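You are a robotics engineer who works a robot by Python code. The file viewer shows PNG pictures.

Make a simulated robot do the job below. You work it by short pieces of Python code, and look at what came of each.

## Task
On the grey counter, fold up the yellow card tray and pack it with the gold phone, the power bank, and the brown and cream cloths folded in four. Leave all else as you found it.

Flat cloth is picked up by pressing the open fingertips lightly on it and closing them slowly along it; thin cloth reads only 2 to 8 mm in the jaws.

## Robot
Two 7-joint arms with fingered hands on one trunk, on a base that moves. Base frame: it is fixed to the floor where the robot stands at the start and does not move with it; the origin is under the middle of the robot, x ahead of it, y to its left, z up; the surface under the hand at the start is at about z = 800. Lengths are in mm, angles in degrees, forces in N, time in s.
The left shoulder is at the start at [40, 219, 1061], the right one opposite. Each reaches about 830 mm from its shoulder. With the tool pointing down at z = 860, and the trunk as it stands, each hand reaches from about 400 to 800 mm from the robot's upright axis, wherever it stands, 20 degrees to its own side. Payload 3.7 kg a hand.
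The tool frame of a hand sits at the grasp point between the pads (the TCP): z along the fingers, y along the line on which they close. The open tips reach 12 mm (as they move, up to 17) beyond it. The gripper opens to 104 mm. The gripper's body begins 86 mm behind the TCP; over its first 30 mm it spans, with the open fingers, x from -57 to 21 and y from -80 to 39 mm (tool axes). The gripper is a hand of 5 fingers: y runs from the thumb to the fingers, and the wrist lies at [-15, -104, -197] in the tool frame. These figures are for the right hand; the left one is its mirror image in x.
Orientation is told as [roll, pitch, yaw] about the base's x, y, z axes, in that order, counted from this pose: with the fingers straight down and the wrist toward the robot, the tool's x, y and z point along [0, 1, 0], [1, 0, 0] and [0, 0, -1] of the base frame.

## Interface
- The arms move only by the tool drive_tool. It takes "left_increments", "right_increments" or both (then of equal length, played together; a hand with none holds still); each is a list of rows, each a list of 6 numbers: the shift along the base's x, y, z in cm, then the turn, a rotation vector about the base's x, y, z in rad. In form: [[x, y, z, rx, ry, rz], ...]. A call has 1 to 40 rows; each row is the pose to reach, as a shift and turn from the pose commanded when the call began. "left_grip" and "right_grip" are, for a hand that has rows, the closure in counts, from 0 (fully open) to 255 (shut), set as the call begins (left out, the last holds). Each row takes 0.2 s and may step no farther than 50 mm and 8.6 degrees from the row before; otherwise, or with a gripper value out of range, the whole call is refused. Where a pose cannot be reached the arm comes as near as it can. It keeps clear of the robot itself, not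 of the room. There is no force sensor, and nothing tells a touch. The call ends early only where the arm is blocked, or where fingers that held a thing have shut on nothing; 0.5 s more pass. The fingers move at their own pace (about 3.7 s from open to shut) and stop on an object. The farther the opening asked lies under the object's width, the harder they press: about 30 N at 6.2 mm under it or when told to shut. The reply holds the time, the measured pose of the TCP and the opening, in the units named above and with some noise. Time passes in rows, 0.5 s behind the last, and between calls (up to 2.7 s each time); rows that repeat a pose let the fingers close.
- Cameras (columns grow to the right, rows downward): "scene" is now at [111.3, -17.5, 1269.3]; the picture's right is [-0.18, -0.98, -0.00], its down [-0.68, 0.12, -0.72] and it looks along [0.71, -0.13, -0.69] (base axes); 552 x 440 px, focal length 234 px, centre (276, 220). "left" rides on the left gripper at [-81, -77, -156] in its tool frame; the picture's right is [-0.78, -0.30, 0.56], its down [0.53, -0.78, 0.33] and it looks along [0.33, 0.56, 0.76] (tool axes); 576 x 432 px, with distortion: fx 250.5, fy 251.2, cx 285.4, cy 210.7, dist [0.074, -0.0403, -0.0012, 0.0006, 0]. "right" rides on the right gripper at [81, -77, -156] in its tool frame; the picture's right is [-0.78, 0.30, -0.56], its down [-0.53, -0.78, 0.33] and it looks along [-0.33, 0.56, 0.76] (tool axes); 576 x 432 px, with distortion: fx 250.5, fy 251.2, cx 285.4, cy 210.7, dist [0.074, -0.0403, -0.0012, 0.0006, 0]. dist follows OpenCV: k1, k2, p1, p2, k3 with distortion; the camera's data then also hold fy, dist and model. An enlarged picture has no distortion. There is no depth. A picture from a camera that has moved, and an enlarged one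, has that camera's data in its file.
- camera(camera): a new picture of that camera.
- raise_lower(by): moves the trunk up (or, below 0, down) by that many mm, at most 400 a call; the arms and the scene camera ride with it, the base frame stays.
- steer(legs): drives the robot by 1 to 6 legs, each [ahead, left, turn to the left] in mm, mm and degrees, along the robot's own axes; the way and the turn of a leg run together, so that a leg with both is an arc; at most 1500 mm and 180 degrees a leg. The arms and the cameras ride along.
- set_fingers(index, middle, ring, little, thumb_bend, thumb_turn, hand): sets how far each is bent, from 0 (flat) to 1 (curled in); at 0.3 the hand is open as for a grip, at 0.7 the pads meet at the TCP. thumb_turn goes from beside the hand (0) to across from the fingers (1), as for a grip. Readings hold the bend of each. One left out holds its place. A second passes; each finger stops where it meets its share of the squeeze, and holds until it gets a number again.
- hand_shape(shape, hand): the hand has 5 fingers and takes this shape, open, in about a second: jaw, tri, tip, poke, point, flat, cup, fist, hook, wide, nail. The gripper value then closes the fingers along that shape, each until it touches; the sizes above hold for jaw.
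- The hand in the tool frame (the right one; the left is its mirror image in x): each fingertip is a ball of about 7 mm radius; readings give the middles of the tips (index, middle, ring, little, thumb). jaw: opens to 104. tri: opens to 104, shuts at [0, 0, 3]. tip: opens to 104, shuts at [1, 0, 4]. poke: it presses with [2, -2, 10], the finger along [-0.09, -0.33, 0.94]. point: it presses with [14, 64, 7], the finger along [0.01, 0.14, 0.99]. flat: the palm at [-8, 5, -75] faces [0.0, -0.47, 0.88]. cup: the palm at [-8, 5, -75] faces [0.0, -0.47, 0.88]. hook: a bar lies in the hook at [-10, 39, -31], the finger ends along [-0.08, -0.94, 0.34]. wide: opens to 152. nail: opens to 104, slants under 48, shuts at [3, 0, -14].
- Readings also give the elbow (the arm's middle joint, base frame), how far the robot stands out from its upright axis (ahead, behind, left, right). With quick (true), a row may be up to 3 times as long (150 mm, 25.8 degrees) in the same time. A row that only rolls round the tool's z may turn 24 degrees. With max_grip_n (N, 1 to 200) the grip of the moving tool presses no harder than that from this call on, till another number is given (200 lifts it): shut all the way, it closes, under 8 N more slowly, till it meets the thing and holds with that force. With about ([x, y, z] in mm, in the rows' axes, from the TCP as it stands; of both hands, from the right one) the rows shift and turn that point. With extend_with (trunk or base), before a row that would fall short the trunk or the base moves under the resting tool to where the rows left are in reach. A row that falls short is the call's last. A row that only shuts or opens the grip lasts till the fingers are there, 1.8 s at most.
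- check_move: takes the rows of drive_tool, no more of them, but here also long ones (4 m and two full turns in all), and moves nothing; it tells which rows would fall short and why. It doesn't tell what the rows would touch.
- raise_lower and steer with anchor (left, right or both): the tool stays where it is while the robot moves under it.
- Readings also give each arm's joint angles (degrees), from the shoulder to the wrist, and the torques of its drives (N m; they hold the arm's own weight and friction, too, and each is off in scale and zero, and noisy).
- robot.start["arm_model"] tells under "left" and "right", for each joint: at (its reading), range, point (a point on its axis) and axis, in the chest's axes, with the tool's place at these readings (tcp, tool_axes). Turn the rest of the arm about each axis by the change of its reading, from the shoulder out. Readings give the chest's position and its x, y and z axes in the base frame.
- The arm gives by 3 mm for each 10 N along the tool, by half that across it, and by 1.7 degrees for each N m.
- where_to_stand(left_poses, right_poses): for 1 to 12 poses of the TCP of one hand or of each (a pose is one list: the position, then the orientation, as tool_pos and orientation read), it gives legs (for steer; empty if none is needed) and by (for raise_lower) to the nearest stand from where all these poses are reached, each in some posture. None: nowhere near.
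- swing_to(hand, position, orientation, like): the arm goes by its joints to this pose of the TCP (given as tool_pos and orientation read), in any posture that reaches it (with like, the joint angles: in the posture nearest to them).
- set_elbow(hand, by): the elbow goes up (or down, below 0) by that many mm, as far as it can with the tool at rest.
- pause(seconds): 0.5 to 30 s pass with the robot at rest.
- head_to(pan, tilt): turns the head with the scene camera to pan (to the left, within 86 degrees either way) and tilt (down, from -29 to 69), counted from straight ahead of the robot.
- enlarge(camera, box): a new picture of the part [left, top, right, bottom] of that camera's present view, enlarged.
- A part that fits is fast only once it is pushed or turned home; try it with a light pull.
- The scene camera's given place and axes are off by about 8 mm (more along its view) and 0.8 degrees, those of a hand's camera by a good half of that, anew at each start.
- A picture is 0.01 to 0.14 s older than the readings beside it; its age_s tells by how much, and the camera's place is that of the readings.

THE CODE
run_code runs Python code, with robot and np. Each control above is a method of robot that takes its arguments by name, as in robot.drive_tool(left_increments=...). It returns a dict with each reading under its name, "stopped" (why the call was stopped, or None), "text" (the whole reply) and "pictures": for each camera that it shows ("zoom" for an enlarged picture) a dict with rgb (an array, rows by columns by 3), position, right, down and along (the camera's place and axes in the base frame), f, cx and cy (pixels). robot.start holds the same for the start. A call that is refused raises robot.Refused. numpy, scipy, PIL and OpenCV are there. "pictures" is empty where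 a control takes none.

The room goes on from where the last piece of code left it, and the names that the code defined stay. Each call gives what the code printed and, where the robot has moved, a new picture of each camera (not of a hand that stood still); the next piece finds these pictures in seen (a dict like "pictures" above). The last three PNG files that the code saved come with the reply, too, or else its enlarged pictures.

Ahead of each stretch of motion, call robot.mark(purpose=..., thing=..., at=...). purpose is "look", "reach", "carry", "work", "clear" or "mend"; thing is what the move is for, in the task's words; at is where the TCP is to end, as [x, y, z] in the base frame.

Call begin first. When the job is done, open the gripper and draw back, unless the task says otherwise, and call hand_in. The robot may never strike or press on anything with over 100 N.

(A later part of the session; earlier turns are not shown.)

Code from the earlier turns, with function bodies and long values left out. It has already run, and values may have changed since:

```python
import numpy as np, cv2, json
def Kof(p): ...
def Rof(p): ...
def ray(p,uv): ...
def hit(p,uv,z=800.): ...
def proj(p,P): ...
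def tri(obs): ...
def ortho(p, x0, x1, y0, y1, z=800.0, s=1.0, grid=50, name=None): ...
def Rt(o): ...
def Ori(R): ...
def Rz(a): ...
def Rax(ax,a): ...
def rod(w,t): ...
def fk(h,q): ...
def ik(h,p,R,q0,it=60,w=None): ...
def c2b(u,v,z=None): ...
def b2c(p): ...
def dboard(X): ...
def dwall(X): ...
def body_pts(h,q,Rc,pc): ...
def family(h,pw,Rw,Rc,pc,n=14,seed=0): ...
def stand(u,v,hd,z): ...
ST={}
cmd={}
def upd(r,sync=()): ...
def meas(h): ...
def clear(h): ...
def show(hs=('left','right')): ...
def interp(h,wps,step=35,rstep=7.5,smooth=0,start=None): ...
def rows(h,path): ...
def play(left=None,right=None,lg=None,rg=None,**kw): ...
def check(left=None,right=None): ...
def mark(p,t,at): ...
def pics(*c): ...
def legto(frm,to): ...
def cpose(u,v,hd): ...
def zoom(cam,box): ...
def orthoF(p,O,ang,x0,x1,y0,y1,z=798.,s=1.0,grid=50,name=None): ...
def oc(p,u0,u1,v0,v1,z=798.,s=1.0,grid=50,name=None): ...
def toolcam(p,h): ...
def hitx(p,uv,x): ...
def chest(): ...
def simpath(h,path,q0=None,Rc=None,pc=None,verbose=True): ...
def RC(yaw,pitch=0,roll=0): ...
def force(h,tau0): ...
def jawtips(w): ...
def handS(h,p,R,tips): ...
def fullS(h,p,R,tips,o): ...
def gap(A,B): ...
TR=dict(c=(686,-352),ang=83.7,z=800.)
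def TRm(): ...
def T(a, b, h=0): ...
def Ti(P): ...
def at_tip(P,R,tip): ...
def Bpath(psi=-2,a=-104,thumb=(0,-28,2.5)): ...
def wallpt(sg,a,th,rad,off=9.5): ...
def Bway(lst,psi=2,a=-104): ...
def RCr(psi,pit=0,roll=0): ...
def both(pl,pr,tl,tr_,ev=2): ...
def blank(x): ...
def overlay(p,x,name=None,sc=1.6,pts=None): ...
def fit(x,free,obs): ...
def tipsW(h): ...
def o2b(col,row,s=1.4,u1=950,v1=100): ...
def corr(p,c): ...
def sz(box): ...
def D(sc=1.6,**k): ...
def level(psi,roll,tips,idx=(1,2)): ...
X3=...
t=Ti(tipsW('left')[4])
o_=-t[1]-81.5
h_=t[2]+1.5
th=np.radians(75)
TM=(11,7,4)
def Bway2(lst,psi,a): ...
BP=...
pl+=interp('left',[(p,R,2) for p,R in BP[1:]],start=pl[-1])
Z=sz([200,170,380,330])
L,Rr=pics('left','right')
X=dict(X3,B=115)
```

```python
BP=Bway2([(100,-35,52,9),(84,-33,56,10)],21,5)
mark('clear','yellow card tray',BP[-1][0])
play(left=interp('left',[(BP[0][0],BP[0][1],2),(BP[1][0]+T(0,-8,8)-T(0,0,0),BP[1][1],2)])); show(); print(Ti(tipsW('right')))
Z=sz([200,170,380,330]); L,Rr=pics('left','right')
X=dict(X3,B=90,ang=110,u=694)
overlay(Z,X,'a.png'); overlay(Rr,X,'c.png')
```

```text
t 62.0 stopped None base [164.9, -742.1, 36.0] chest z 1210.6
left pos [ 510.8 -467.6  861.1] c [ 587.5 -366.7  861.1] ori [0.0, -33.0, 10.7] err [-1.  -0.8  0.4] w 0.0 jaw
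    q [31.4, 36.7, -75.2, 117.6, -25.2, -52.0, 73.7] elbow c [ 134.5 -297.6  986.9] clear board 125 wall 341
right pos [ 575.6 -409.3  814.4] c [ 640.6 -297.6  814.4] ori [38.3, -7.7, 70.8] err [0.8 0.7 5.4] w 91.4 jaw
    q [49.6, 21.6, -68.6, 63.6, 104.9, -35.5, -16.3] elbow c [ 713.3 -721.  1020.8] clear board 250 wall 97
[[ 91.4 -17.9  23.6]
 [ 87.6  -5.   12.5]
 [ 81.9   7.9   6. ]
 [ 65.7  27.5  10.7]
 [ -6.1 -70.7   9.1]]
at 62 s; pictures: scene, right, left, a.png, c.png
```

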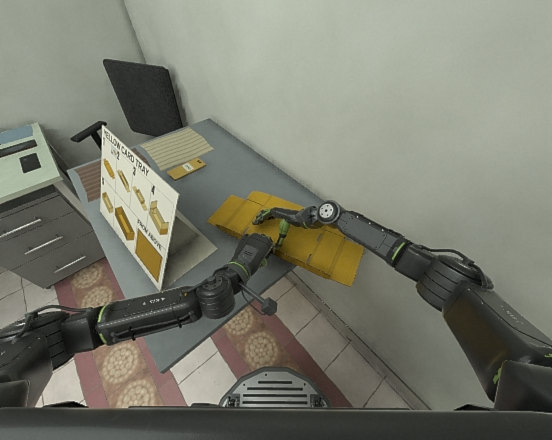

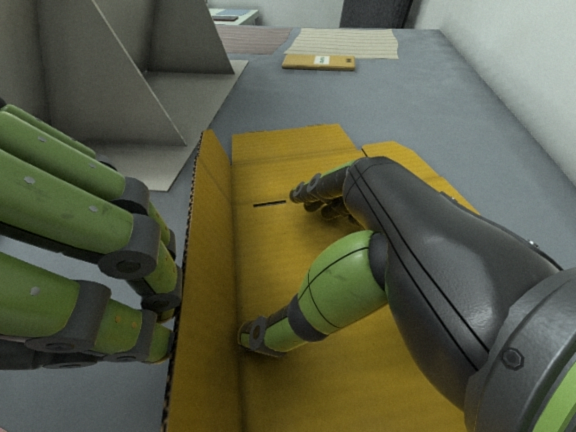

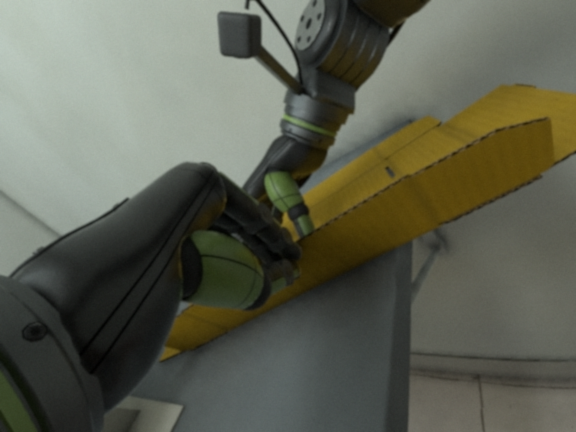

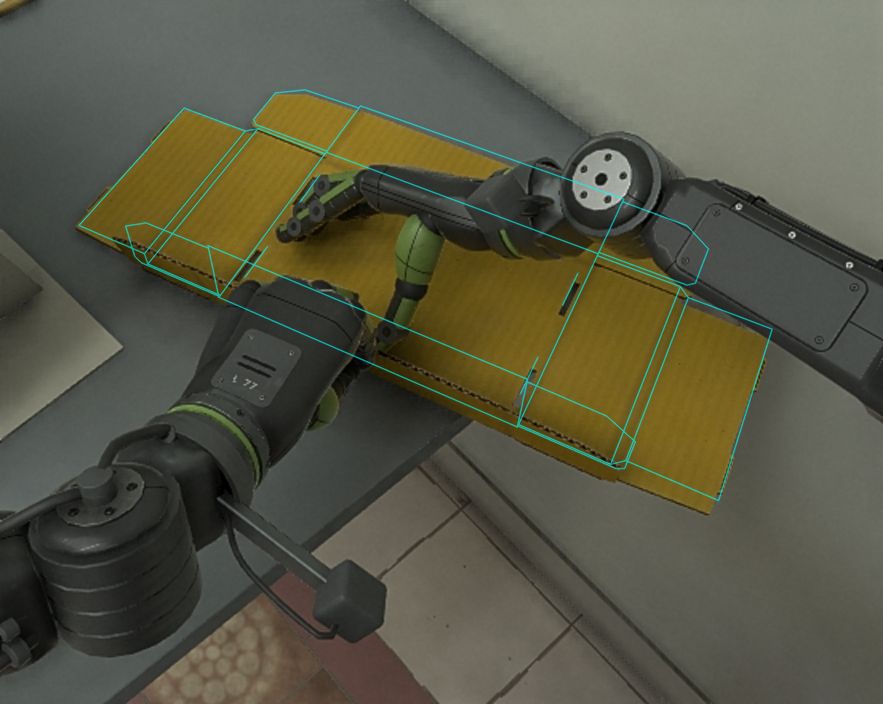

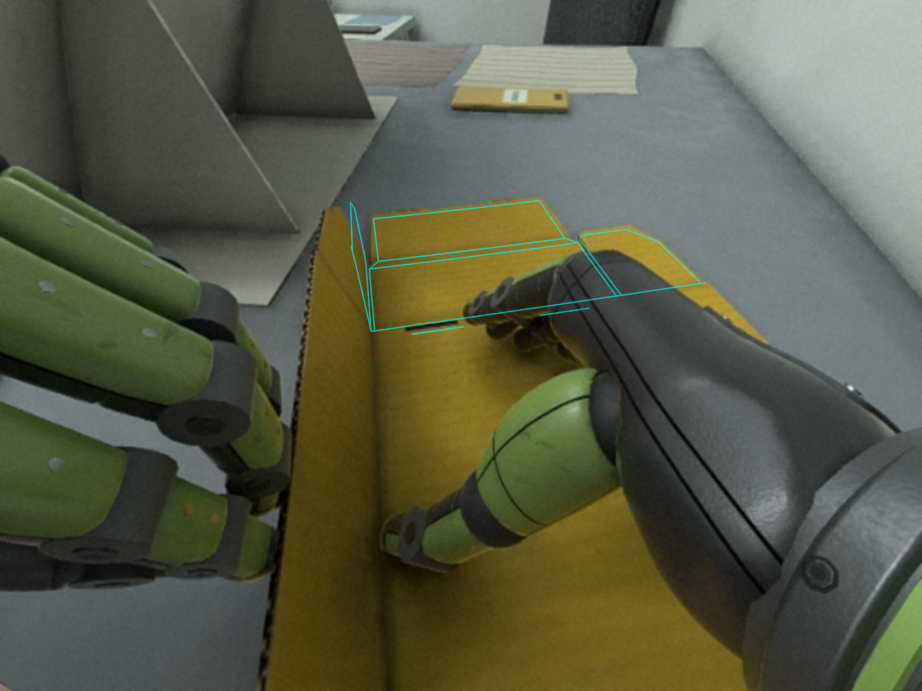

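```python
mark('clear','yellow card tray',T(-5,-150,68))
play(left=interp('left',[(T(-6,-150,68),None,3)])); 
Z=sz([200,170,380,330]); L,Rr=pics('left','right')
X=dict(X3,B=60,ang=108.5,u=690,v=-321)
overlay(Z,X,'a.png'); overlay(Rr,X,'c.png')
```

```text
at 64 s; pictures: scene, left, a.png, c.png
```

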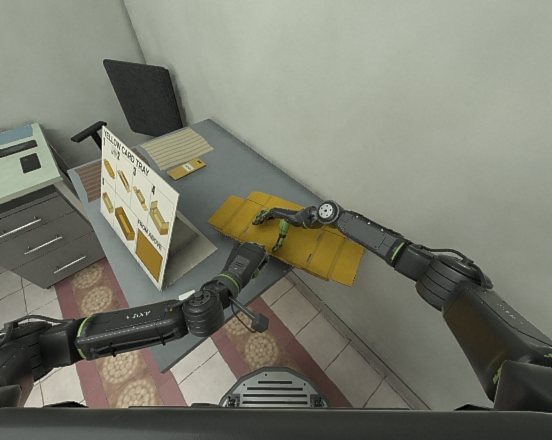

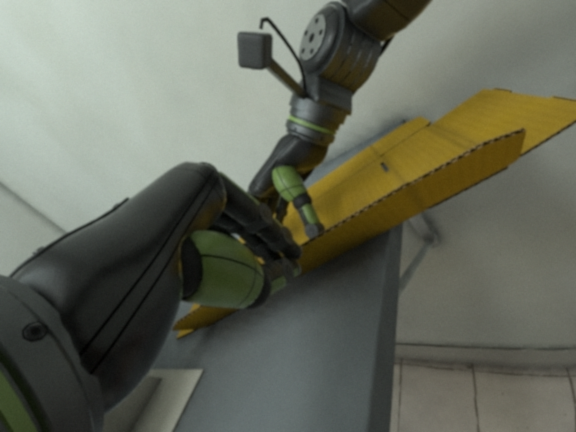

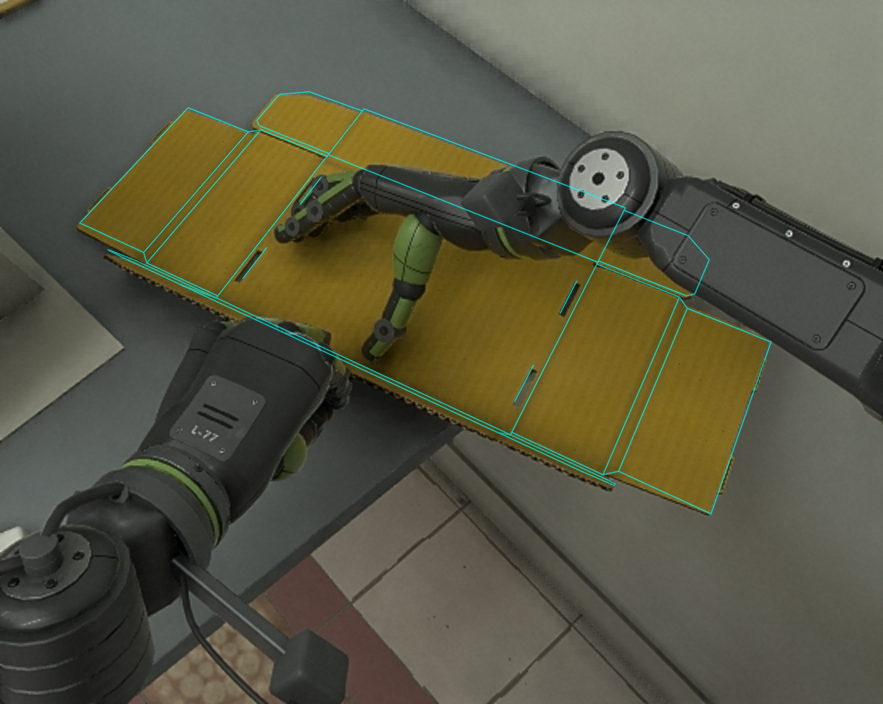

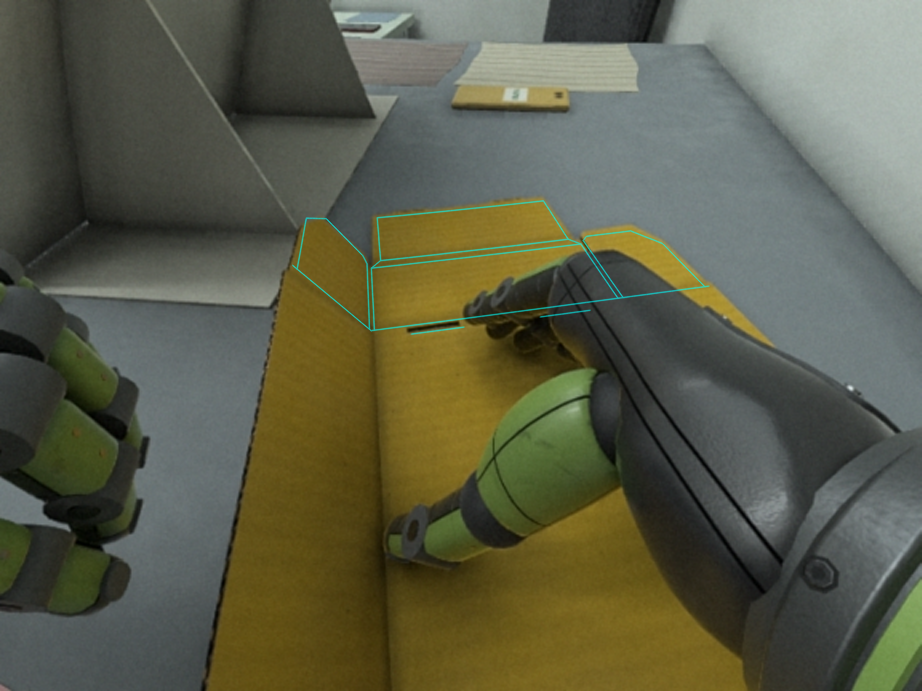

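```python
TR.update(c=(690,-321),ang=108.5)
def mir(h,t): 
    t=np.array(t,float).copy()
    if h=='left': t[...,0]*=-1
    return t
def pushpose(h,sg,a,th,rad,R,tips,lead=1,off=8.5):
    # tool pose so that tip 'lead' is at radius rad of the long wall and the nearest tip just touches its outer face
    t=np.radians(th); n=T(0,sg*np.sin(t),-np.cos(t))-T(0,0,0)
    p=at_tip(wallpt(sg,a,th,rad,off),R,tips[lead]); d=(tips@R.T)@n
    return p+n*(d[lead]-d.min())
tl=np.array(ST['left_fingertips'])
BP=[(pushpose('left',-1,0,th,rad,RC(18.5,pit),tl,off=off),RC(18.5,pit)) for th,pit,rad,off in
    [(58,-33,54,14),(75,-33,52,10),(92,-32,51,8.5),(109,-29,51,8.5),(126,-25,51,8.5),(142,-20,51,8.5),(156,-15,51,8.5),(168,-11,51,9.5),(177,-9,51,11)]]
print([Ti(tl@R.T+p)[[1,4]].round(0).tolist() for p,R in BP])
tj=jawtips(96); RH=level(102,18,tj); pH=at_tip(T(-56,12,7),RH,tj[4]); print(Ti(tj@RH.T+pH))
p0,Rq=cmd['right']
pr=interp('right',[(p0+[0,0,16],None,2),(pH+[0,0,8],RH,5),(pH+[0,0,-8],RH,3)],smooth=1)
pl=interp('left',[(cmd['left'][0],None,6),(BP[0][0],BP[0][1],4)]+[(p,R,2) for p,R in BP[1:]])
both(pl,pr,jawtips(0),tj); check(pl,pr)
```

```text
[[[0.0, -125.0, 35.0], [-11.0, -132.0, 31.0]], [[0.0, -106.0, 46.0], [-11.0, -114.0, 41.0]], [[0.0, -89.0, 50.0], [-11.0, -97.0, 45.0]], [[-0.0, -73.0, 50.0], [-11.0, -81.0, 46.0]], [[-0.0, -59.0, 45.0], [-11.0, -67.0, 42.0]], [[0.0, -47.0, 37.0], [-11.0, -55.0, 34.0]], [[-0.0, -38.0, 27.0], [-11.0, -47.0, 25.0]], [[-0.0, -34.0, 18.0], [-11.0, -42.0, 17.0]], [[-0.0, -31.0, 13.0], [-11.0, -40.0, 12.0]]]
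[[ 54.6  20.5  13.9]
 [ 52.8  36.4   8.2]
 [ 51.7  53.3   6.9]
 [ 45.8  72.7  19.7]
 [-56.   12.    7. ]]
left end q [ 54.1  22.3 -83.3  91.8  19.7 -52.3  56.2] elbow c [ 255.6 -272.9 1037. ] min board 49 wall 236 err 0.0
right end q [ 58.8  17.6 -71.3  48.6 102.1 -50.8 -38.2] elbow c [ 718.8 -682.9 1058.4] min board 251 wall 45 err 0.0
min hand gap (31, 5, 3) at row 25 of 26
left every row is in reach
left fingertips at the last pose, as now bent (base frame): [[591.0, -464.0, 813.0], [588.0, -446.0, 813.0], [587.0, -430.0, 817.0], [585.0, -414.0, 829.0], [580.0, -458.0, 812.0]]
right every row is in reach
right fingertips at the last pose, as now bent (base frame): [[632.0, -382.0, 807.0], [647.0, -380.0, 801.0], [665.0, -378.0, 799.0], [685.0, -383.0, 813.0], [636.0, -494.0, 801.0]]
at 66 s; pictures: scene
```

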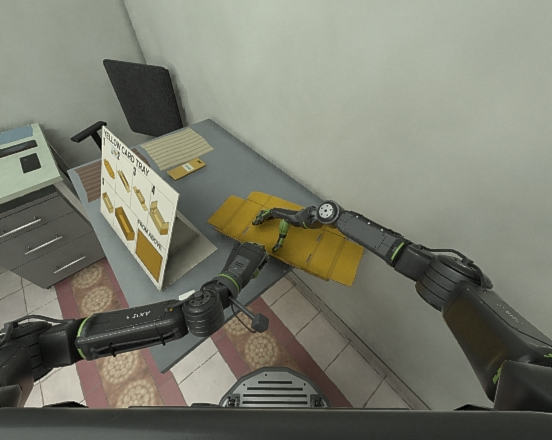

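```python
mark('work','yellow card tray',BP[5][0])
play(pl[:20],pr); show(); print(Ti(tipsW('right')),Ti(tipsW('left')),ST['left_joint torques'])
Z=sz([200,170,380,330]); L,Rr=pics('left','right')
X=dict(X3,B=142,ang=108.5,u=690,v=-321)
overlay(Z,X,'a.png'); overlay(Rr,X,'c.png')
```

```text
t 71.0 stopped None base [164.9, -742.1, 36.0] chest z 1210.3
left pos [ 570.2 -460.1  842.5] c [ 644.5 -348.5  842.5] ori [-0.1, -20.0, 8.0] err [-1.5 -1.1  3. ] w 0.0 jaw
    q [47.0, 28.4, -79.4, 103.4, 2.9, -51.4, 62.9] elbow c [ 212.6 -274.8 1016.9] clear board 74 wall 269
right pos [ 639.4 -437.5  812. ] c [ 708.4 -313.7  812. ] ori [17.8, -3.2, 90.2] err [-0.5  1.9  7.6] w 96.0 jaw
    q [59.7, 18.7, -72.5, 51.4, 101.7, -50.1, -35.4] elbow c [ 725.3 -686.3 1061. ] clear board 278 wall 49
[[ 58.8  20.8  14.3]
 [ 59.   38.1   8.5]
 [ 57.   54.9   6.4]
 [ 49.7  73.5  20.5]
 [-58.7  11.7   8. ]] [[-17.3 -49.5  39.9]
 [ -1.7 -50.3  39.6]
 [ 14.8 -47.   43.8]
 [ 30.9 -50.7  55.9]
 [-10.7 -58.6  36.7]] [9.89, -1.59, 5.66, 3.23, -0.9, 0.62, -0.13]
at 71 s; pictures: scene, right, left, a.png, c.png
```

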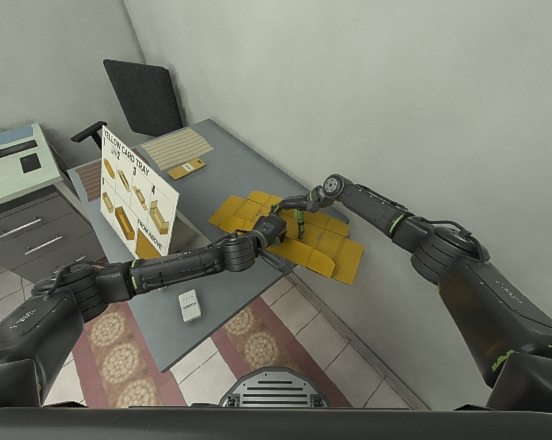

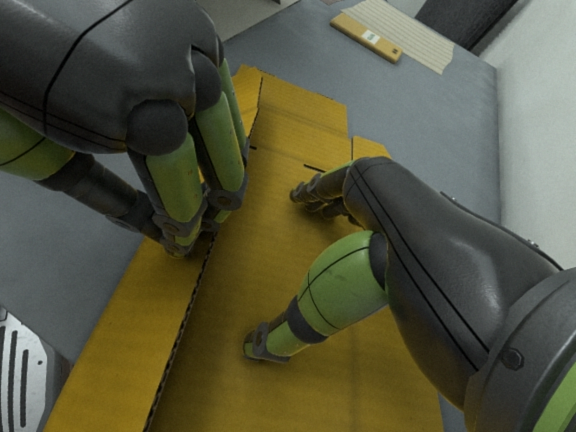

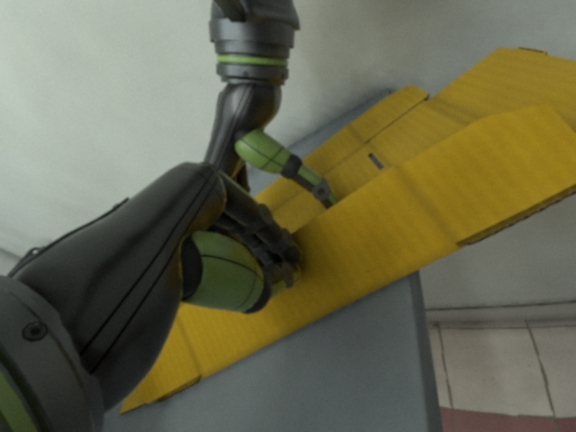

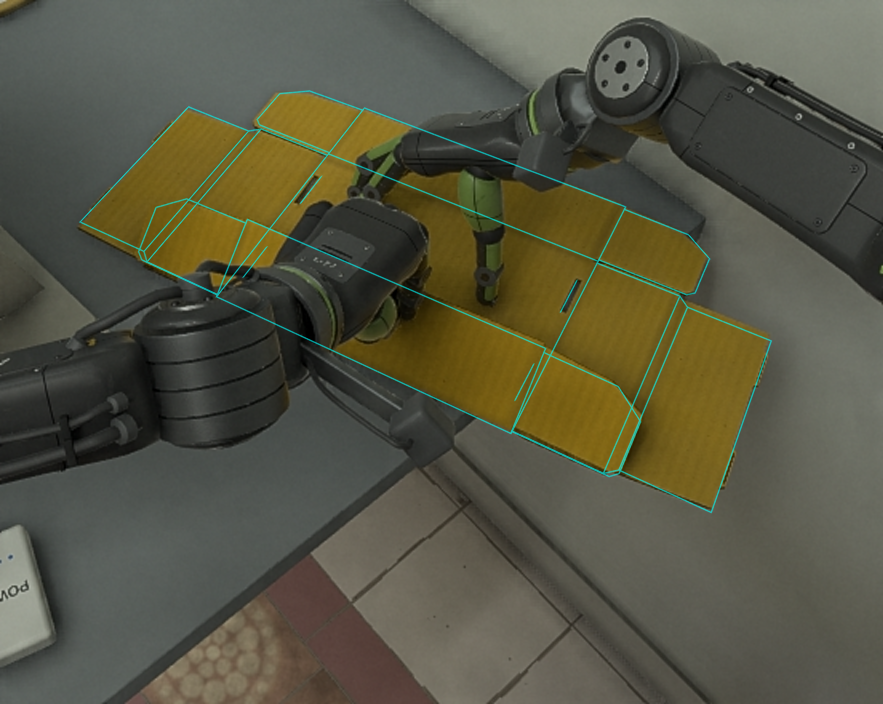

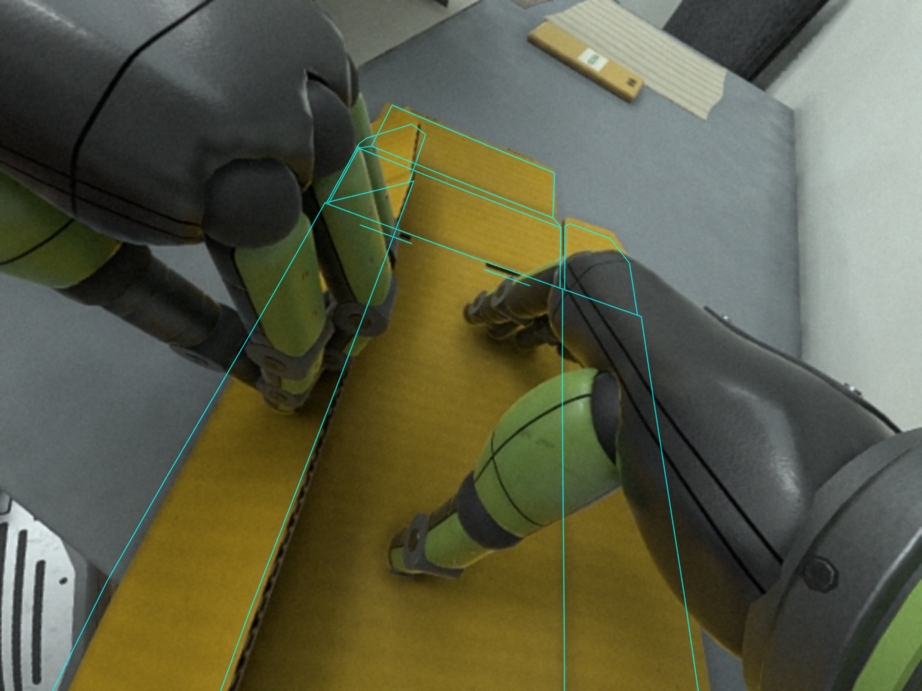

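```python
mark('work','yellow card tray',BP[8][0])
play(left=interp('left',[(BP[6][0],BP[6][1],2),(BP[7][0]+[0,0,-2],BP[7][1],2),(BP[8][0]+[0,0,-4],BP[8][1],2)])); show(); print(Ti(tipsW('left')),ST['left_joint torques'])
Z=sz([200,170,380,330]); L,Rr=pics('left','right')
X=dict(X3,B=175,ang=108.5,u=690,v=-321)
overlay(Z,X,'a.png'); overlay(Rr,X,'c.png')
```

```text
t 73.2 stopped None base [164.8, -742.1, 36.0] chest z 1210.8
left pos [ 584.1 -459.6  835.8] c [ 658.1 -345.5  835.8] ori [0.3, -10.2, 8.0] err [-3.5 -2.8 23.7] w 0.0 jaw
    q [54.8, 23.1, -82.3, 95.0, 19.7, -54.7, 56.4] elbow c [ 254.4 -269.1 1040.9] clear board 56 wall 242
right pos [ 637.3 -439.4  812.6] c [ 706.7 -315.9  812.6] ori [17.5, -2.8, 90.5] err [-2.6 -0.   8.2] w 94.3 jaw
    q [59.8, 18.2, -72.5, 50.2, 101.8, -50.7, -36.2] elbow c [ 723.8 -683.5 1062. ] clear board 277 wall 51
[[-17.5 -44.2  33.7]
 [ -3.2 -42.8  36. ]
 [ 13.2 -39.4  37.9]
 [ 29.4 -34.6  49.1]
 [-10.8 -47.6  31.4]] [-0.56, -0.97, -3.42, -4.99, 0.37, -0.17, -0.16]
at 74 s; pictures: scene, left, a.png, c.png
```

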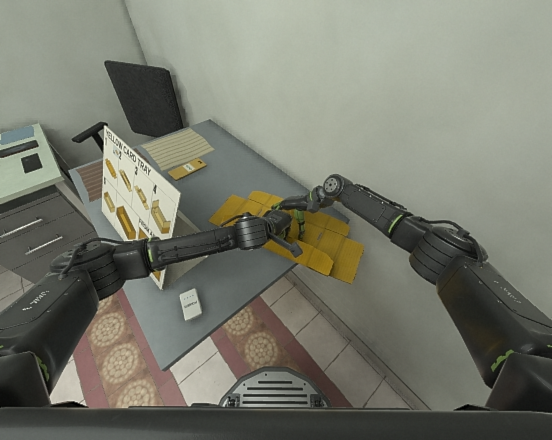

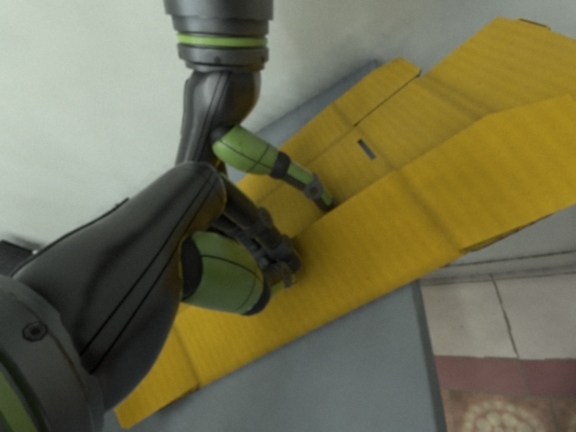

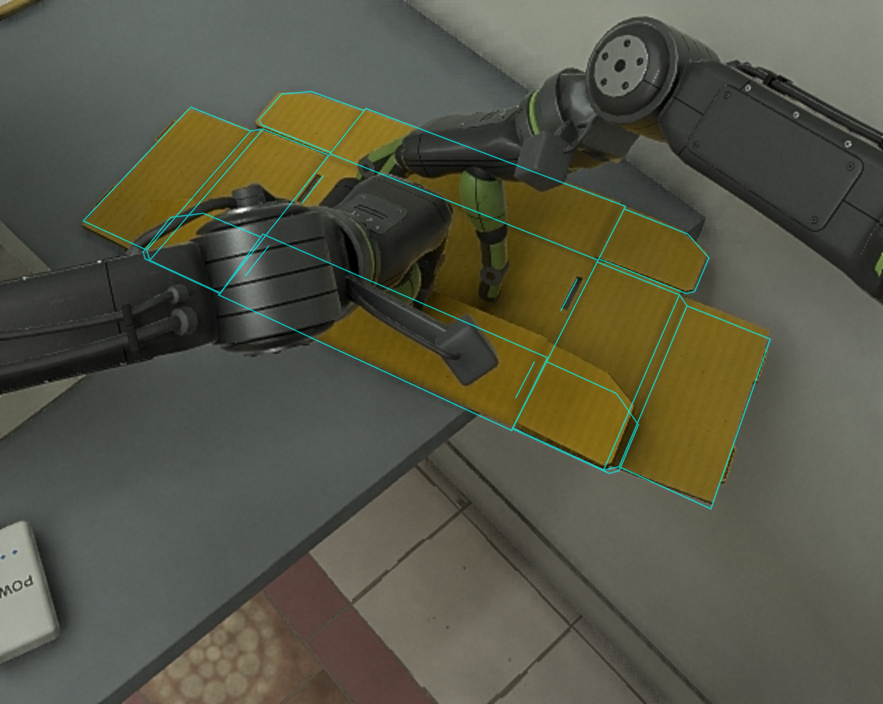

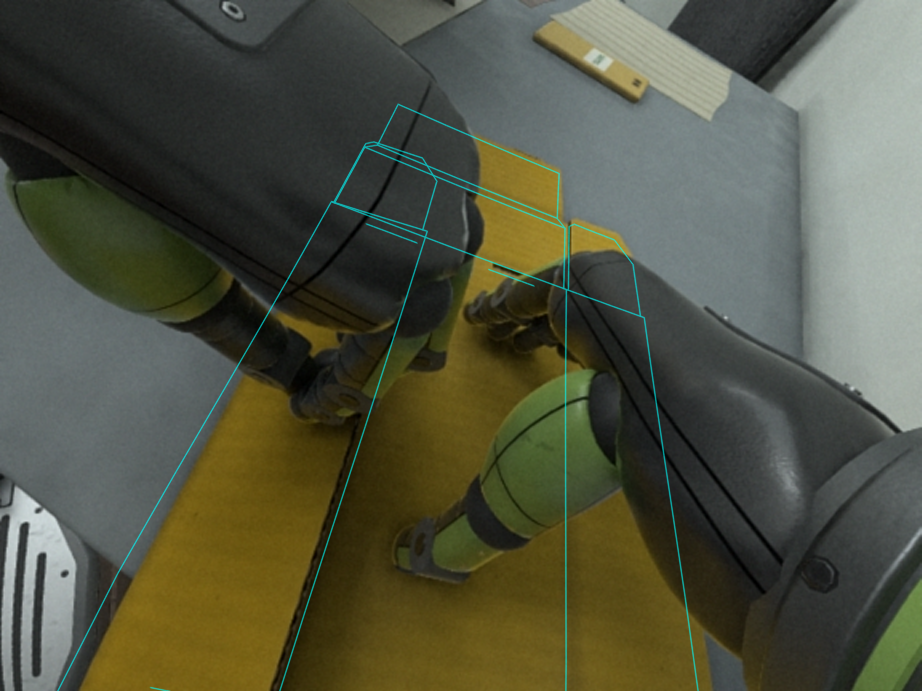

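```python
mark('clear','yellow card tray',T(-6,-135,72))
pl=interp('left',[(BP[5][0],BP[5][1],2),(BP[4][0],BP[4][1],1),(BP[3][0],BP[3][1],1),(BP[2][0],BP[2][1],1),(T(-8,-112,58),BP[1][1],1),(T(-10,-132,72),RC(18.5,-30),2)])
play(left=pl); show()
Z=sz([200,170,380,330]); L,Rr=pics('left','right')
X=dict(X3,B=75,ang=108.5,u=690,v=-321)
overlay(Z,X,'a.png'); overlay(Rr,X,'c.png')
```

```text
t 76.1 stopped None base [164.9, -742.2, 36.0] chest z 1209.7
left pos [ 489.8 -470.7  872.7] c [ 567.4 -373.6  872.7] ori [0.0, -30.1, 8.0] err [-0.8 -1.1  0.7] w 0.0 jaw
    q [34.6, 40.9, -77.2, 123.0, -18.4, -53.1, 71.2] elbow c [ 124.4 -282.  1004.8] clear board 128 wall 359
right pos [ 639.  -438.2  811.9] c [ 708.2 -314.4  811.9] ori [18.0, -3.0, 90.2] err [-0.9  1.2  7.5] w 92.8 jaw
    q [59.8, 18.8, -72.6, 51.7, 101.6, -50.2, -35.0] elbow c [ 725.3 -687.5 1061. ] clear board 278 wall 49
at 77 s; pictures: scene, left, a.png, c.png
```

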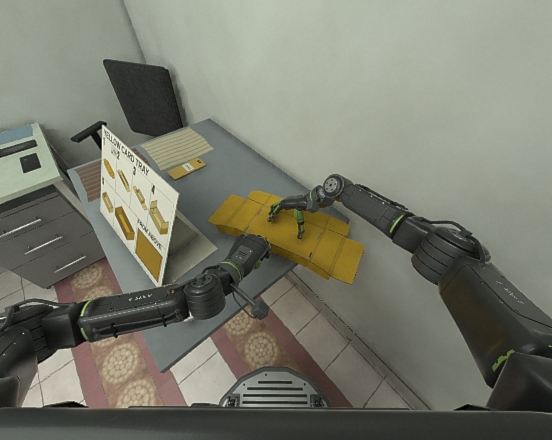

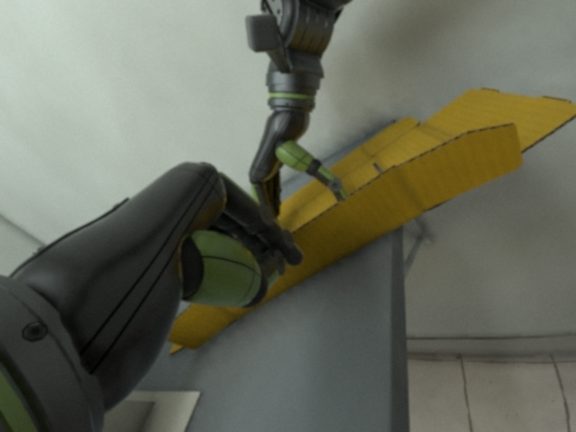

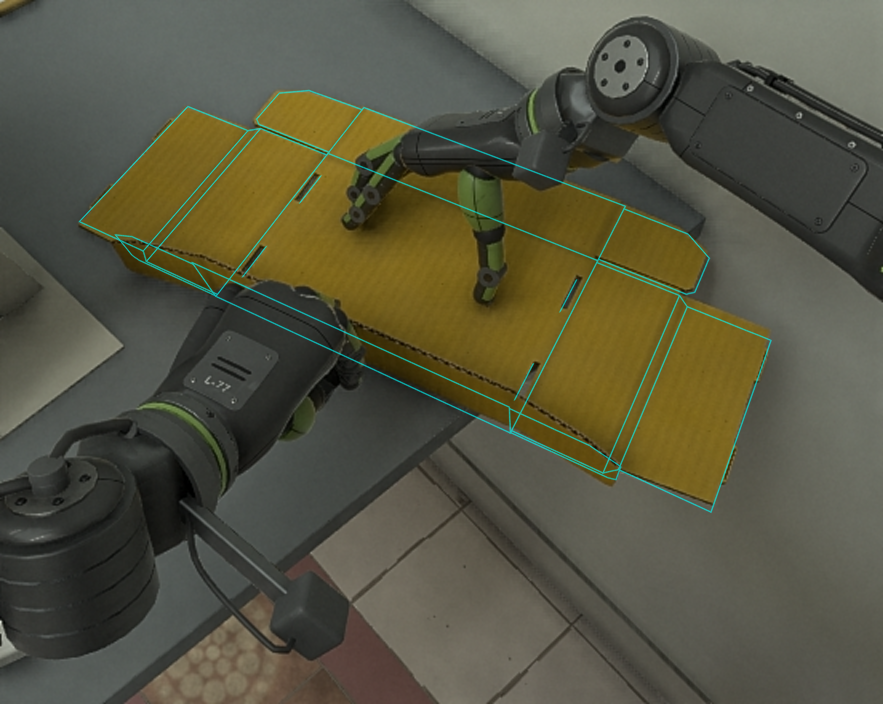

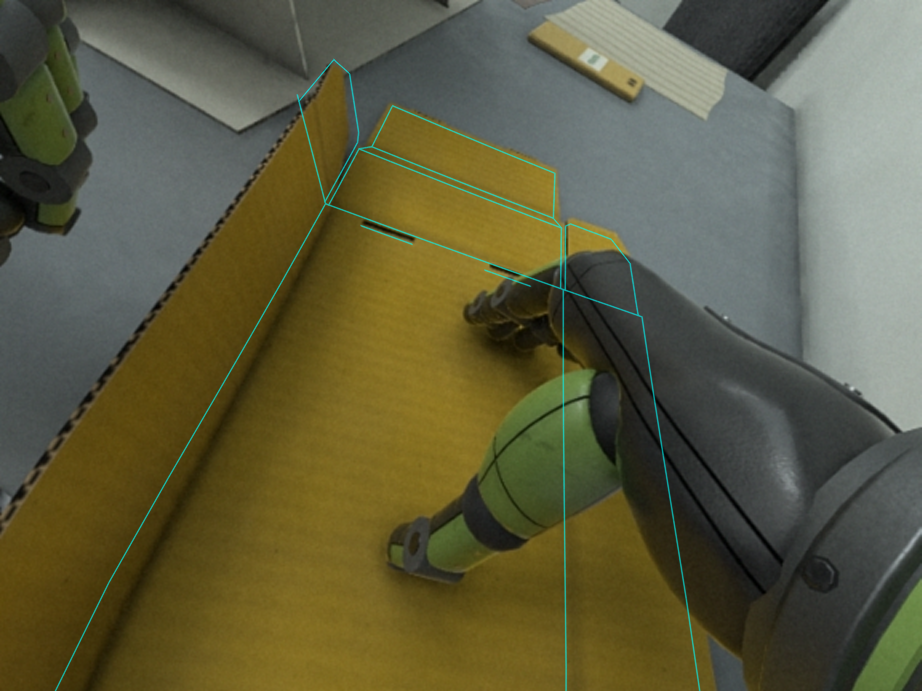

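```python
def seg_clear(sg,th,tipP,dirs,rad=8.5,L=45):
    # smallest distance of finger capsules (tray b,h plane) to the wall, minus the radius
    t=np.radians(th); w=np.array([np.cos(t),np.sin(t)]); n=np.array([np.sin(t),-np.cos(t)]); best=1e9
    for P,d in zip(tipP,dirs):
        for s in np.linspace(0,L,16):
            q=Ti(P+d*s); x=np.array([sg*q[1]-81.5,q[2]+1.5]); r=x@w; o=x@n
            dist=o if r<=61 else np.hypot(r-61,o)*(1 if o>-6 else -1)
            best=min(best,dist-(rad+s*.04))
    return best
DIRC=np.array([[0,.36,-.93],[0,.36,-.93],[0,.36,-.93],[0,.3,-.95],[0,-.33,-.94]])
def wallpose(h,sg,a,th,rad,R,tips,lead=0,extra=0):
    t=np.radians(th); n=T(0,sg*np.sin(t),-np.cos(t))-T(0,0,0)
    p=at_tip(wallpt(sg,a,th,rad,6),R,tips[lead])
    for k in range(80):
        if seg_clear(sg,th,tips@R.T+p,DIRC@R.T)>=0: break
        p=p+n*.5
    return p+n*extra
TR0=dict(TR); TRW=dict(c=(608,-352),ang=72.,z=800.)
TR.update(TRW); tc=jawtips(0)
WP=[]
for th,a_,rad,dps,pit,roll in [(0,-64,57,25,-22,38),(10,-64,55,25,-22,38),(22,-64,54,25,-22,37),(36,-62,53,25,-22,35),(50,-56,52,25,-21,32),(65,-40,52,25,-20,29),(80,-22,51,25,-19,27),(96,-10,51,25,-18,25),(112,-6,51,25,-17,24),(127,-6,51,25,-16,23),(138,-6,51,25,-15,22),(146,-6,51,25,-15,22)]:
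    R=RCr(72+dps,pit,roll); WP.append((wallpose('right',1,a_,th,rad,R,tc),R))
for p,R in WP[::2]+WP[-1:]: print(Ti(tc@R.T+p).round(0).tolist(), b2c(tc@R.T+p)[:,1].max().round())
W0=(WP[0][0]+T(0,22,0)-T(0,0,0),WP[0][1]); Wwait=(W0[0]+[0,0,75],W0[1])
tjl=mir('left',jawtips(100)); RHL=level(56,-16,tjl); pHL=at_tip(T(-48,-22,7),RHL,tjl[4]); print('holder',Ti(tjl@RHL.T+pHL).round(0).tolist())
G1=(T(-85,-84,32),RC(-18,-12))
TR.update(TR0); G0=(T(-85,-84,32),RC(18.5,-12))
p0,Rq=cmd['right']
pr=interp('right',[(p0+[0,0,60],None,2),(Wwait[0]+[0,0,15],Wwait[1])],smooth=2)
pl=interp('left',[(T(-60,-115,92),RC(18.5,-22),4),(G0[0]+[0,0,55],G0[1],4),(G0[0],G0[1],3)],smooth=1)
both(pl,pr,jawtips(40),jawtips(60))
pl2=interp('left',[G1],start=pl[-1],step=20); pl3=interp('left',[(G1[0]+[0,0,55],G1[1]),(pHL+[0,0,75],RHL),(pHL,RHL)],start=pl2[-1])
pr2=[pr[-1]]*(len(pl2)+len(pl3))+interp('right',[W0]+WP,start=pr[-1])
n=max(len(pl),len(pr)); both(pl+[pl[-1]]*(n-len(pl))+pl2+pl3,pr+[pr[-1]]*(n-len(pr))+pr2,jawtips(100),jawtips(0))
```

```text
[[-64.0, 139.0, -31.0], [-58.0, 150.0, -42.0], [-52.0, 165.0, -49.0], [-47.0, 183.0, -49.0], [-76.0, 146.0, -38.0]] -453.0
[[-64.0, 138.0, 2.0], [-58.0, 150.0, -9.0], [-52.0, 165.0, -15.0], [-46.0, 183.0, -15.0], [-76.0, 146.0, -5.0]] -452.0
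[[-56.0, 123.0, 31.0], [-50.0, 136.0, 22.0], [-43.0, 151.0, 17.0], [-38.0, 169.0, 19.0], [-68.0, 132.0, 24.0]] -440.0
[[-22.0, 99.0, 47.0], [-16.0, 112.0, 39.0], [-9.0, 127.0, 35.0], [-3.0, 145.0, 39.0], [-34.0, 108.0, 41.0]] -399.0
[[-6.0, 70.0, 49.0], [1.0, 84.0, 42.0], [7.0, 99.0, 39.0], [14.0, 117.0, 44.0], [-18.0, 80.0, 43.0]] -375.0
[[-6.0, 49.0, 39.0], [1.0, 63.0, 32.0], [8.0, 79.0, 30.0], [14.0, 96.0, 35.0], [-17.0, 60.0, 34.0]] -368.0
[[-6.0, 44.0, 34.0], [1.0, 58.0, 27.0], [8.0, 73.0, 25.0], [14.0, 91.0, 30.0], [-17.0, 54.0, 29.0]] -366.0
holder [[61.0, 14.0, 13.0], [66.0, -2.0, 8.0], [71.0, -18.0, 7.0], [73.0, -37.0, 21.0], [-48.0, -22.0, 7.0]]
left end q [ 44.2  19.2 -80.  105.9   5.8 -66.4  60.3] elbow c [ 247.  -305.6  993.5] min board 98 wall 264 err 0.0
right end q [ 36.   48.8 -52.2  76.9 129.7 -48.6 -45.2] elbow c [ 740.1 -879.  1039.5] min board 278 wall -17 err 0.0
min hand gap (65, 11, 11) at row 8 of 11
left end q [ 43.9  26.4 -76.4 103.7   9.6 -72.7  93.2] elbow c [ 213.  -286.3 1002.7] min board 73 wall 264 err 0.0
right end q [ 50.7  39.3 -75.6  87.8  94.7 -28.2 -14.8] elbow c [ 752.7 -804.2 1051.6] min board 278 wall -17 err 0.0
min hand gap (30, 8, 8) at row 47 of 48
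at 77 s; pictures: none, as the robot has not moved
```

```python
TRW=dict(c=(606,-350),ang=64.,z=800.)
def planW():
    A=TR['ang']; WP=[]
    for th,a_,rad,dps,pit,roll in [(0,-52,58,20,-30,40),(10,-52,56,20,-30,40),(22,-52,54,20,-29,38),(36,-50,53,20,-27,35),(50,-46,52,21,-25,32),(65,-34,52,22,-22,29),(80,-20,51,23,-20,27),(96,-10,51,24,-18,25),(112,-6,51,25,-17,24),(127,-6,51,25,-16,23),(138,-6,51,25,-15,22),(145,-6,51,25,-15,22)]:
        R=RCr(A+dps,pit,roll); WP.append((wallpose('right',1,a_,th,rad,R,tc),R))
    return WP
TR.update(TRW); WP=planW()
for p,R in WP[:6]+WP[-1:]: print(Ti(tc@R.T+p).round(0).tolist(), b2c(tc@R.T+p)[:,1].max().round())
W0=(WP[0][0]+T(0,22,0)-T(0,0,0),WP[0][1]); Wwait=(W0[0]+[0,0,85],W0[1])
RHL=level(48,-16,tjl); pHL=at_tip(T(-46,-24,7),RHL,tjl[4]); print('holder',Ti(tjl@RHL.T+pHL).round(0).tolist(),b2c(tjl@RHL.T+pHL)[4])
G1=(T(-85,-84,32),RC(-26,-12))
TR.update(TR0)
pr=interp('right',[(p0+[0,0,60],None,2),(Wwait[0],Wwait[1])],smooth=2)
pl=interp('left',[(T(-60,-115,92),RC(18.5,-22),4),(G0[0]+[0,0,55],G0[1],4),(G0[0],G0[1],3)],smooth=1)
both(pl,pr,jawtips(40),jawtips(60))
pl2=interp('left',[G1],start=pl[-1],step=20); pl3=interp('left',[(G1[0]+[0,0,55],G1[1]),(pHL+[0,0,75],RHL),(pHL,RHL)],start=pl2[-1])
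pr2=[pr[-1]]*(len(pl2)+len(pl3))+interp('right',[W0]+WP,start=pr[-1])
n=max(len(pl),len(pr)); both(pl+[pl[-1]]*(n-len(pl))+pl2+pl3,pr+[pr[-1]]*(n-len(pr))+pr2,jawtips(100),jawtips(0))
check(pl+pl2+pl3,pr+pr2[-14:])
```

```text
[[-52.0, 139.0, -30.0], [-47.0, 151.0, -41.0], [-43.0, 166.0, -48.0], [-41.0, 185.0, -49.0], [-65.0, 144.0, -38.0]] -458.0
[[-52.0, 141.0, -14.0], [-47.0, 152.0, -25.0], [-43.0, 167.0, -33.0], [-41.0, 186.0, -34.0], [-65.0, 145.0, -23.0]] -458.0
[[-52.0, 138.0, 3.0], [-47.0, 150.0, -7.0], [-43.0, 165.0, -14.0], [-40.0, 184.0, -15.0], [-65.0, 143.0, -5.0]] -457.0
[[-50.0, 132.0, 20.0], [-45.0, 144.0, 9.0], [-41.0, 160.0, 3.0], [-38.0, 179.0, 4.0], [-62.0, 138.0, 11.0]] -453.0
[[-46.0, 123.0, 32.0], [-41.0, 136.0, 22.0], [-36.0, 151.0, 17.0], [-32.0, 170.0, 19.0], [-58.0, 130.0, 24.0]] -445.0
[[-34.0, 111.0, 42.0], [-28.0, 125.0, 33.0], [-23.0, 140.0, 29.0], [-18.0, 159.0, 32.0], [-46.0, 119.0, 35.0]] -429.0
[[-6.0, 45.0, 35.0], [1.0, 59.0, 28.0], [8.0, 74.0, 26.0], [14.0, 91.0, 31.0], [-17.0, 55.0, 30.0]] -375.0
holder [[63.0, 12.0, 13.0], [68.0, -4.0, 8.0], [73.0, -20.0, 7.0], [75.0, -39.0, 21.0], [-46.0, -24.0, 7.0]] [ 564.3 -380.8  807. ]
left end q [ 44.2  19.2 -80.  105.9   5.8 -66.4  60.3] elbow c [ 247.  -305.6  993.5] min board 98 wall 264 err 0.0
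right end q [ 16.8  52.3 -41.5  92.6 132.4 -24.8 -45.5] elbow c [ 705.2 -937.  1019.6] min board 278 wall 36 err 0.1
min hand gap (63, 11, 11) at row 8 of 11
left end q [ 49.6  30.4 -82.1 103.5  15.2 -63.7  90.3] elbow c [ 206.7 -264.7 1028.5] min board 41 wall 264 err 0.0
right end q [ 59.   42.4 -90.9  95.   69.5 -15.9  21.2] elbow c [ 768.9 -806.5 1083.4] min board 278 wall 36 err 0.1
min hand gap (34, 8, 8) at row 48 of 49
left every row is in reach
left fingertips at the last pose, as now bent (base frame): [[538.0, -447.0, 811.0], [527.0, -431.0, 806.0], [517.0, -418.0, 805.0], [506.0, -403.0, 812.0], [522.0, -442.0, 813.0]]
right every row is in reach
right fingertips at the last pose, as now bent (base frame): [[578.0, -439.0, 848.0], [593.0, -440.0, 841.0], [609.0, -443.0, 838.0], [628.0, -457.0, 849.0], [550.0, -547.0, 820.0]]
at 79 s; pictures: scene
```

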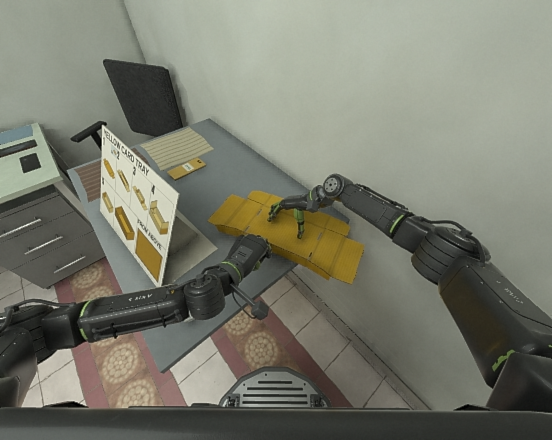

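```python
mark('reach','yellow card tray',G0[0])
play(pl,pr,lg=160,rg=255); show(); print(Ti(tipsW('left')))
```

```text
t 82.3 stopped None base [165.0, -742.1, 36.0] chest z 1209.7
left pos [ 547.3 -537.3  832. ] c [ 636.1 -428.6  832. ] ori [0.1, -12.2, 8.0] err [-1.3 -0.1  0. ] w 39.5 jaw
    q [44.0, 19.9, -80.2, 107.3, 5.0, -66.9, 60.8] elbow c [ 245.5 -304.3  992.9] clear board 101 wall 267
right pos [ 631.4 -601.1  851.5] c [ 730.4 -476.   851.5] ori [44.3, -22.7, 52.9] err [-1.5  0.   0.2] w 52.9 jaw
    q [15.6, 52.2, -40.3, 94.1, 130.7, -24.1, -44.2] elbow c [ 704.  -939.4 1017. ] clear board 437 wall 54
[[ -90.5  -58.1   34.1]
 [ -73.8  -58.6   33.1]
 [ -57.9  -59.5   38.1]
 [ -42.7  -59.5   49.5]
 [ -84.9 -111.4   23.2]]
at 82 s; pictures: scene, right, left
```

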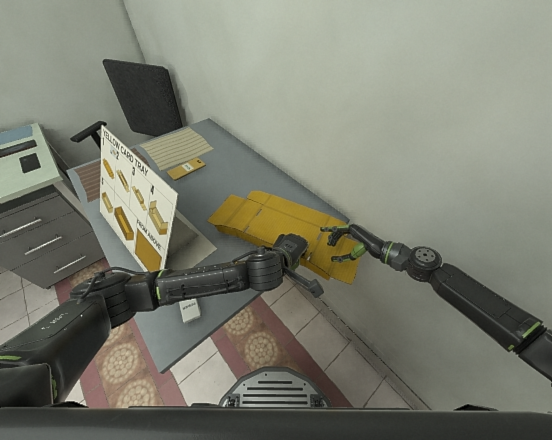

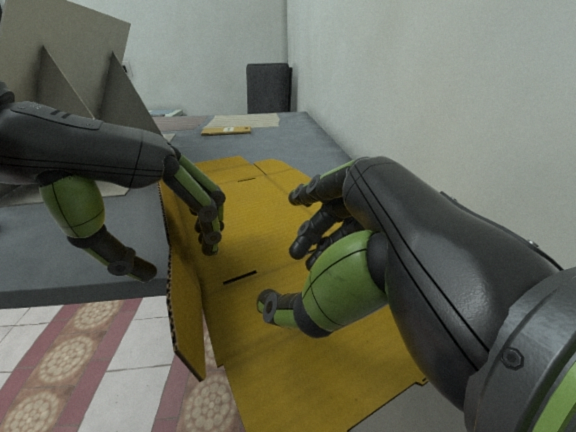

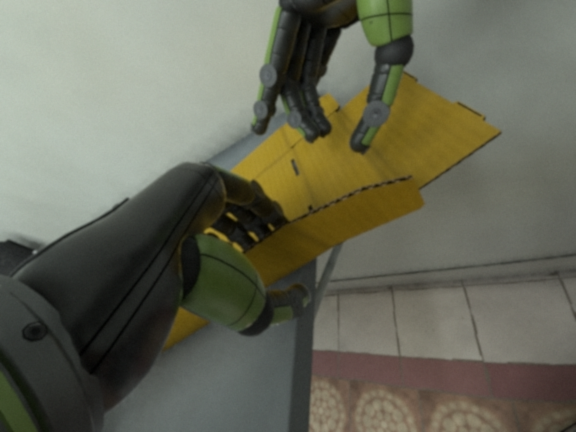

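```python
print(ST['right_bend'],ST['right_fingertips'])
mark('carry','yellow card tray',G1[0])
play(left=[cmd['left']]*1,lg=255,max_grip_n=10); print(ST['left_width'],ST['left_bend'],ST['right_bend'])
if ST['left_width']>7: play(left=[cmd['left']]*2); print(ST['left_width'])
pl2=interp('left',[(G1[0]+[0,0,1],G1[1])],step=14,rstep=4.5)
play(left=pl2); show(); print(ST['right_bend'])
TR.update(TRW)
Z=sz([190,170,390,345]); L,Rr=pics('left','right')
X=dict(u=606,v=-350,z=800,ang=64,B=85,eNB=-15,eFB=-15)
overlay(Z,X,'a.png'); overlay(Rr,X,'c.png')
```

```text
[0.32, 0.66, 0.69, 0.44, 0.5, 1.0] [[6.2, 55.1, 4.1], [-11.2, 13.4, 3.2], [-27.1, 7.9, -0.4], [-42.4, 42.5, -12.0], [0.3, -33.2, 3.3]]
0.0 [0.7, 0.71, 0.71, 0.72, 0.68, 1.0] [0.38, 0.72, 0.63, 0.62, 0.75, 1.0]
t 88.5 stopped None base [165.0, -742.1, 36.0] chest z 1211.4
left pos [ 413.2 -473.4  833.2] c [ 492.6 -390.2  833.2] ori [0.0, -12.3, -36.5] err [-0.8 -0.5  0.2] w 0.0 jaw
    q [75.2, 50.8, -115.5, 116.1, 56.5, -13.2, 7.3] elbow c [ 133.7 -211.3 1149. ] clear board 44 wall 398
right pos [ 630.8 -600.4  851.6] c [ 729.7 -475.4  851.6] ori [44.2, -22.7, 52.9] err [-2.1  0.7  0.3] w 0.0 jaw
    q [15.4, 52.0, -40.2, 93.8, 130.7, -24.2, -44.5] elbow c [ 704.1 -939.3 1017.9] clear board 437 wall 55
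[0.69, 0.71, 0.71, 0.71, 0.7, 1.0]
at 89 s; pictures: scene, right, left, a.png, c.png
```

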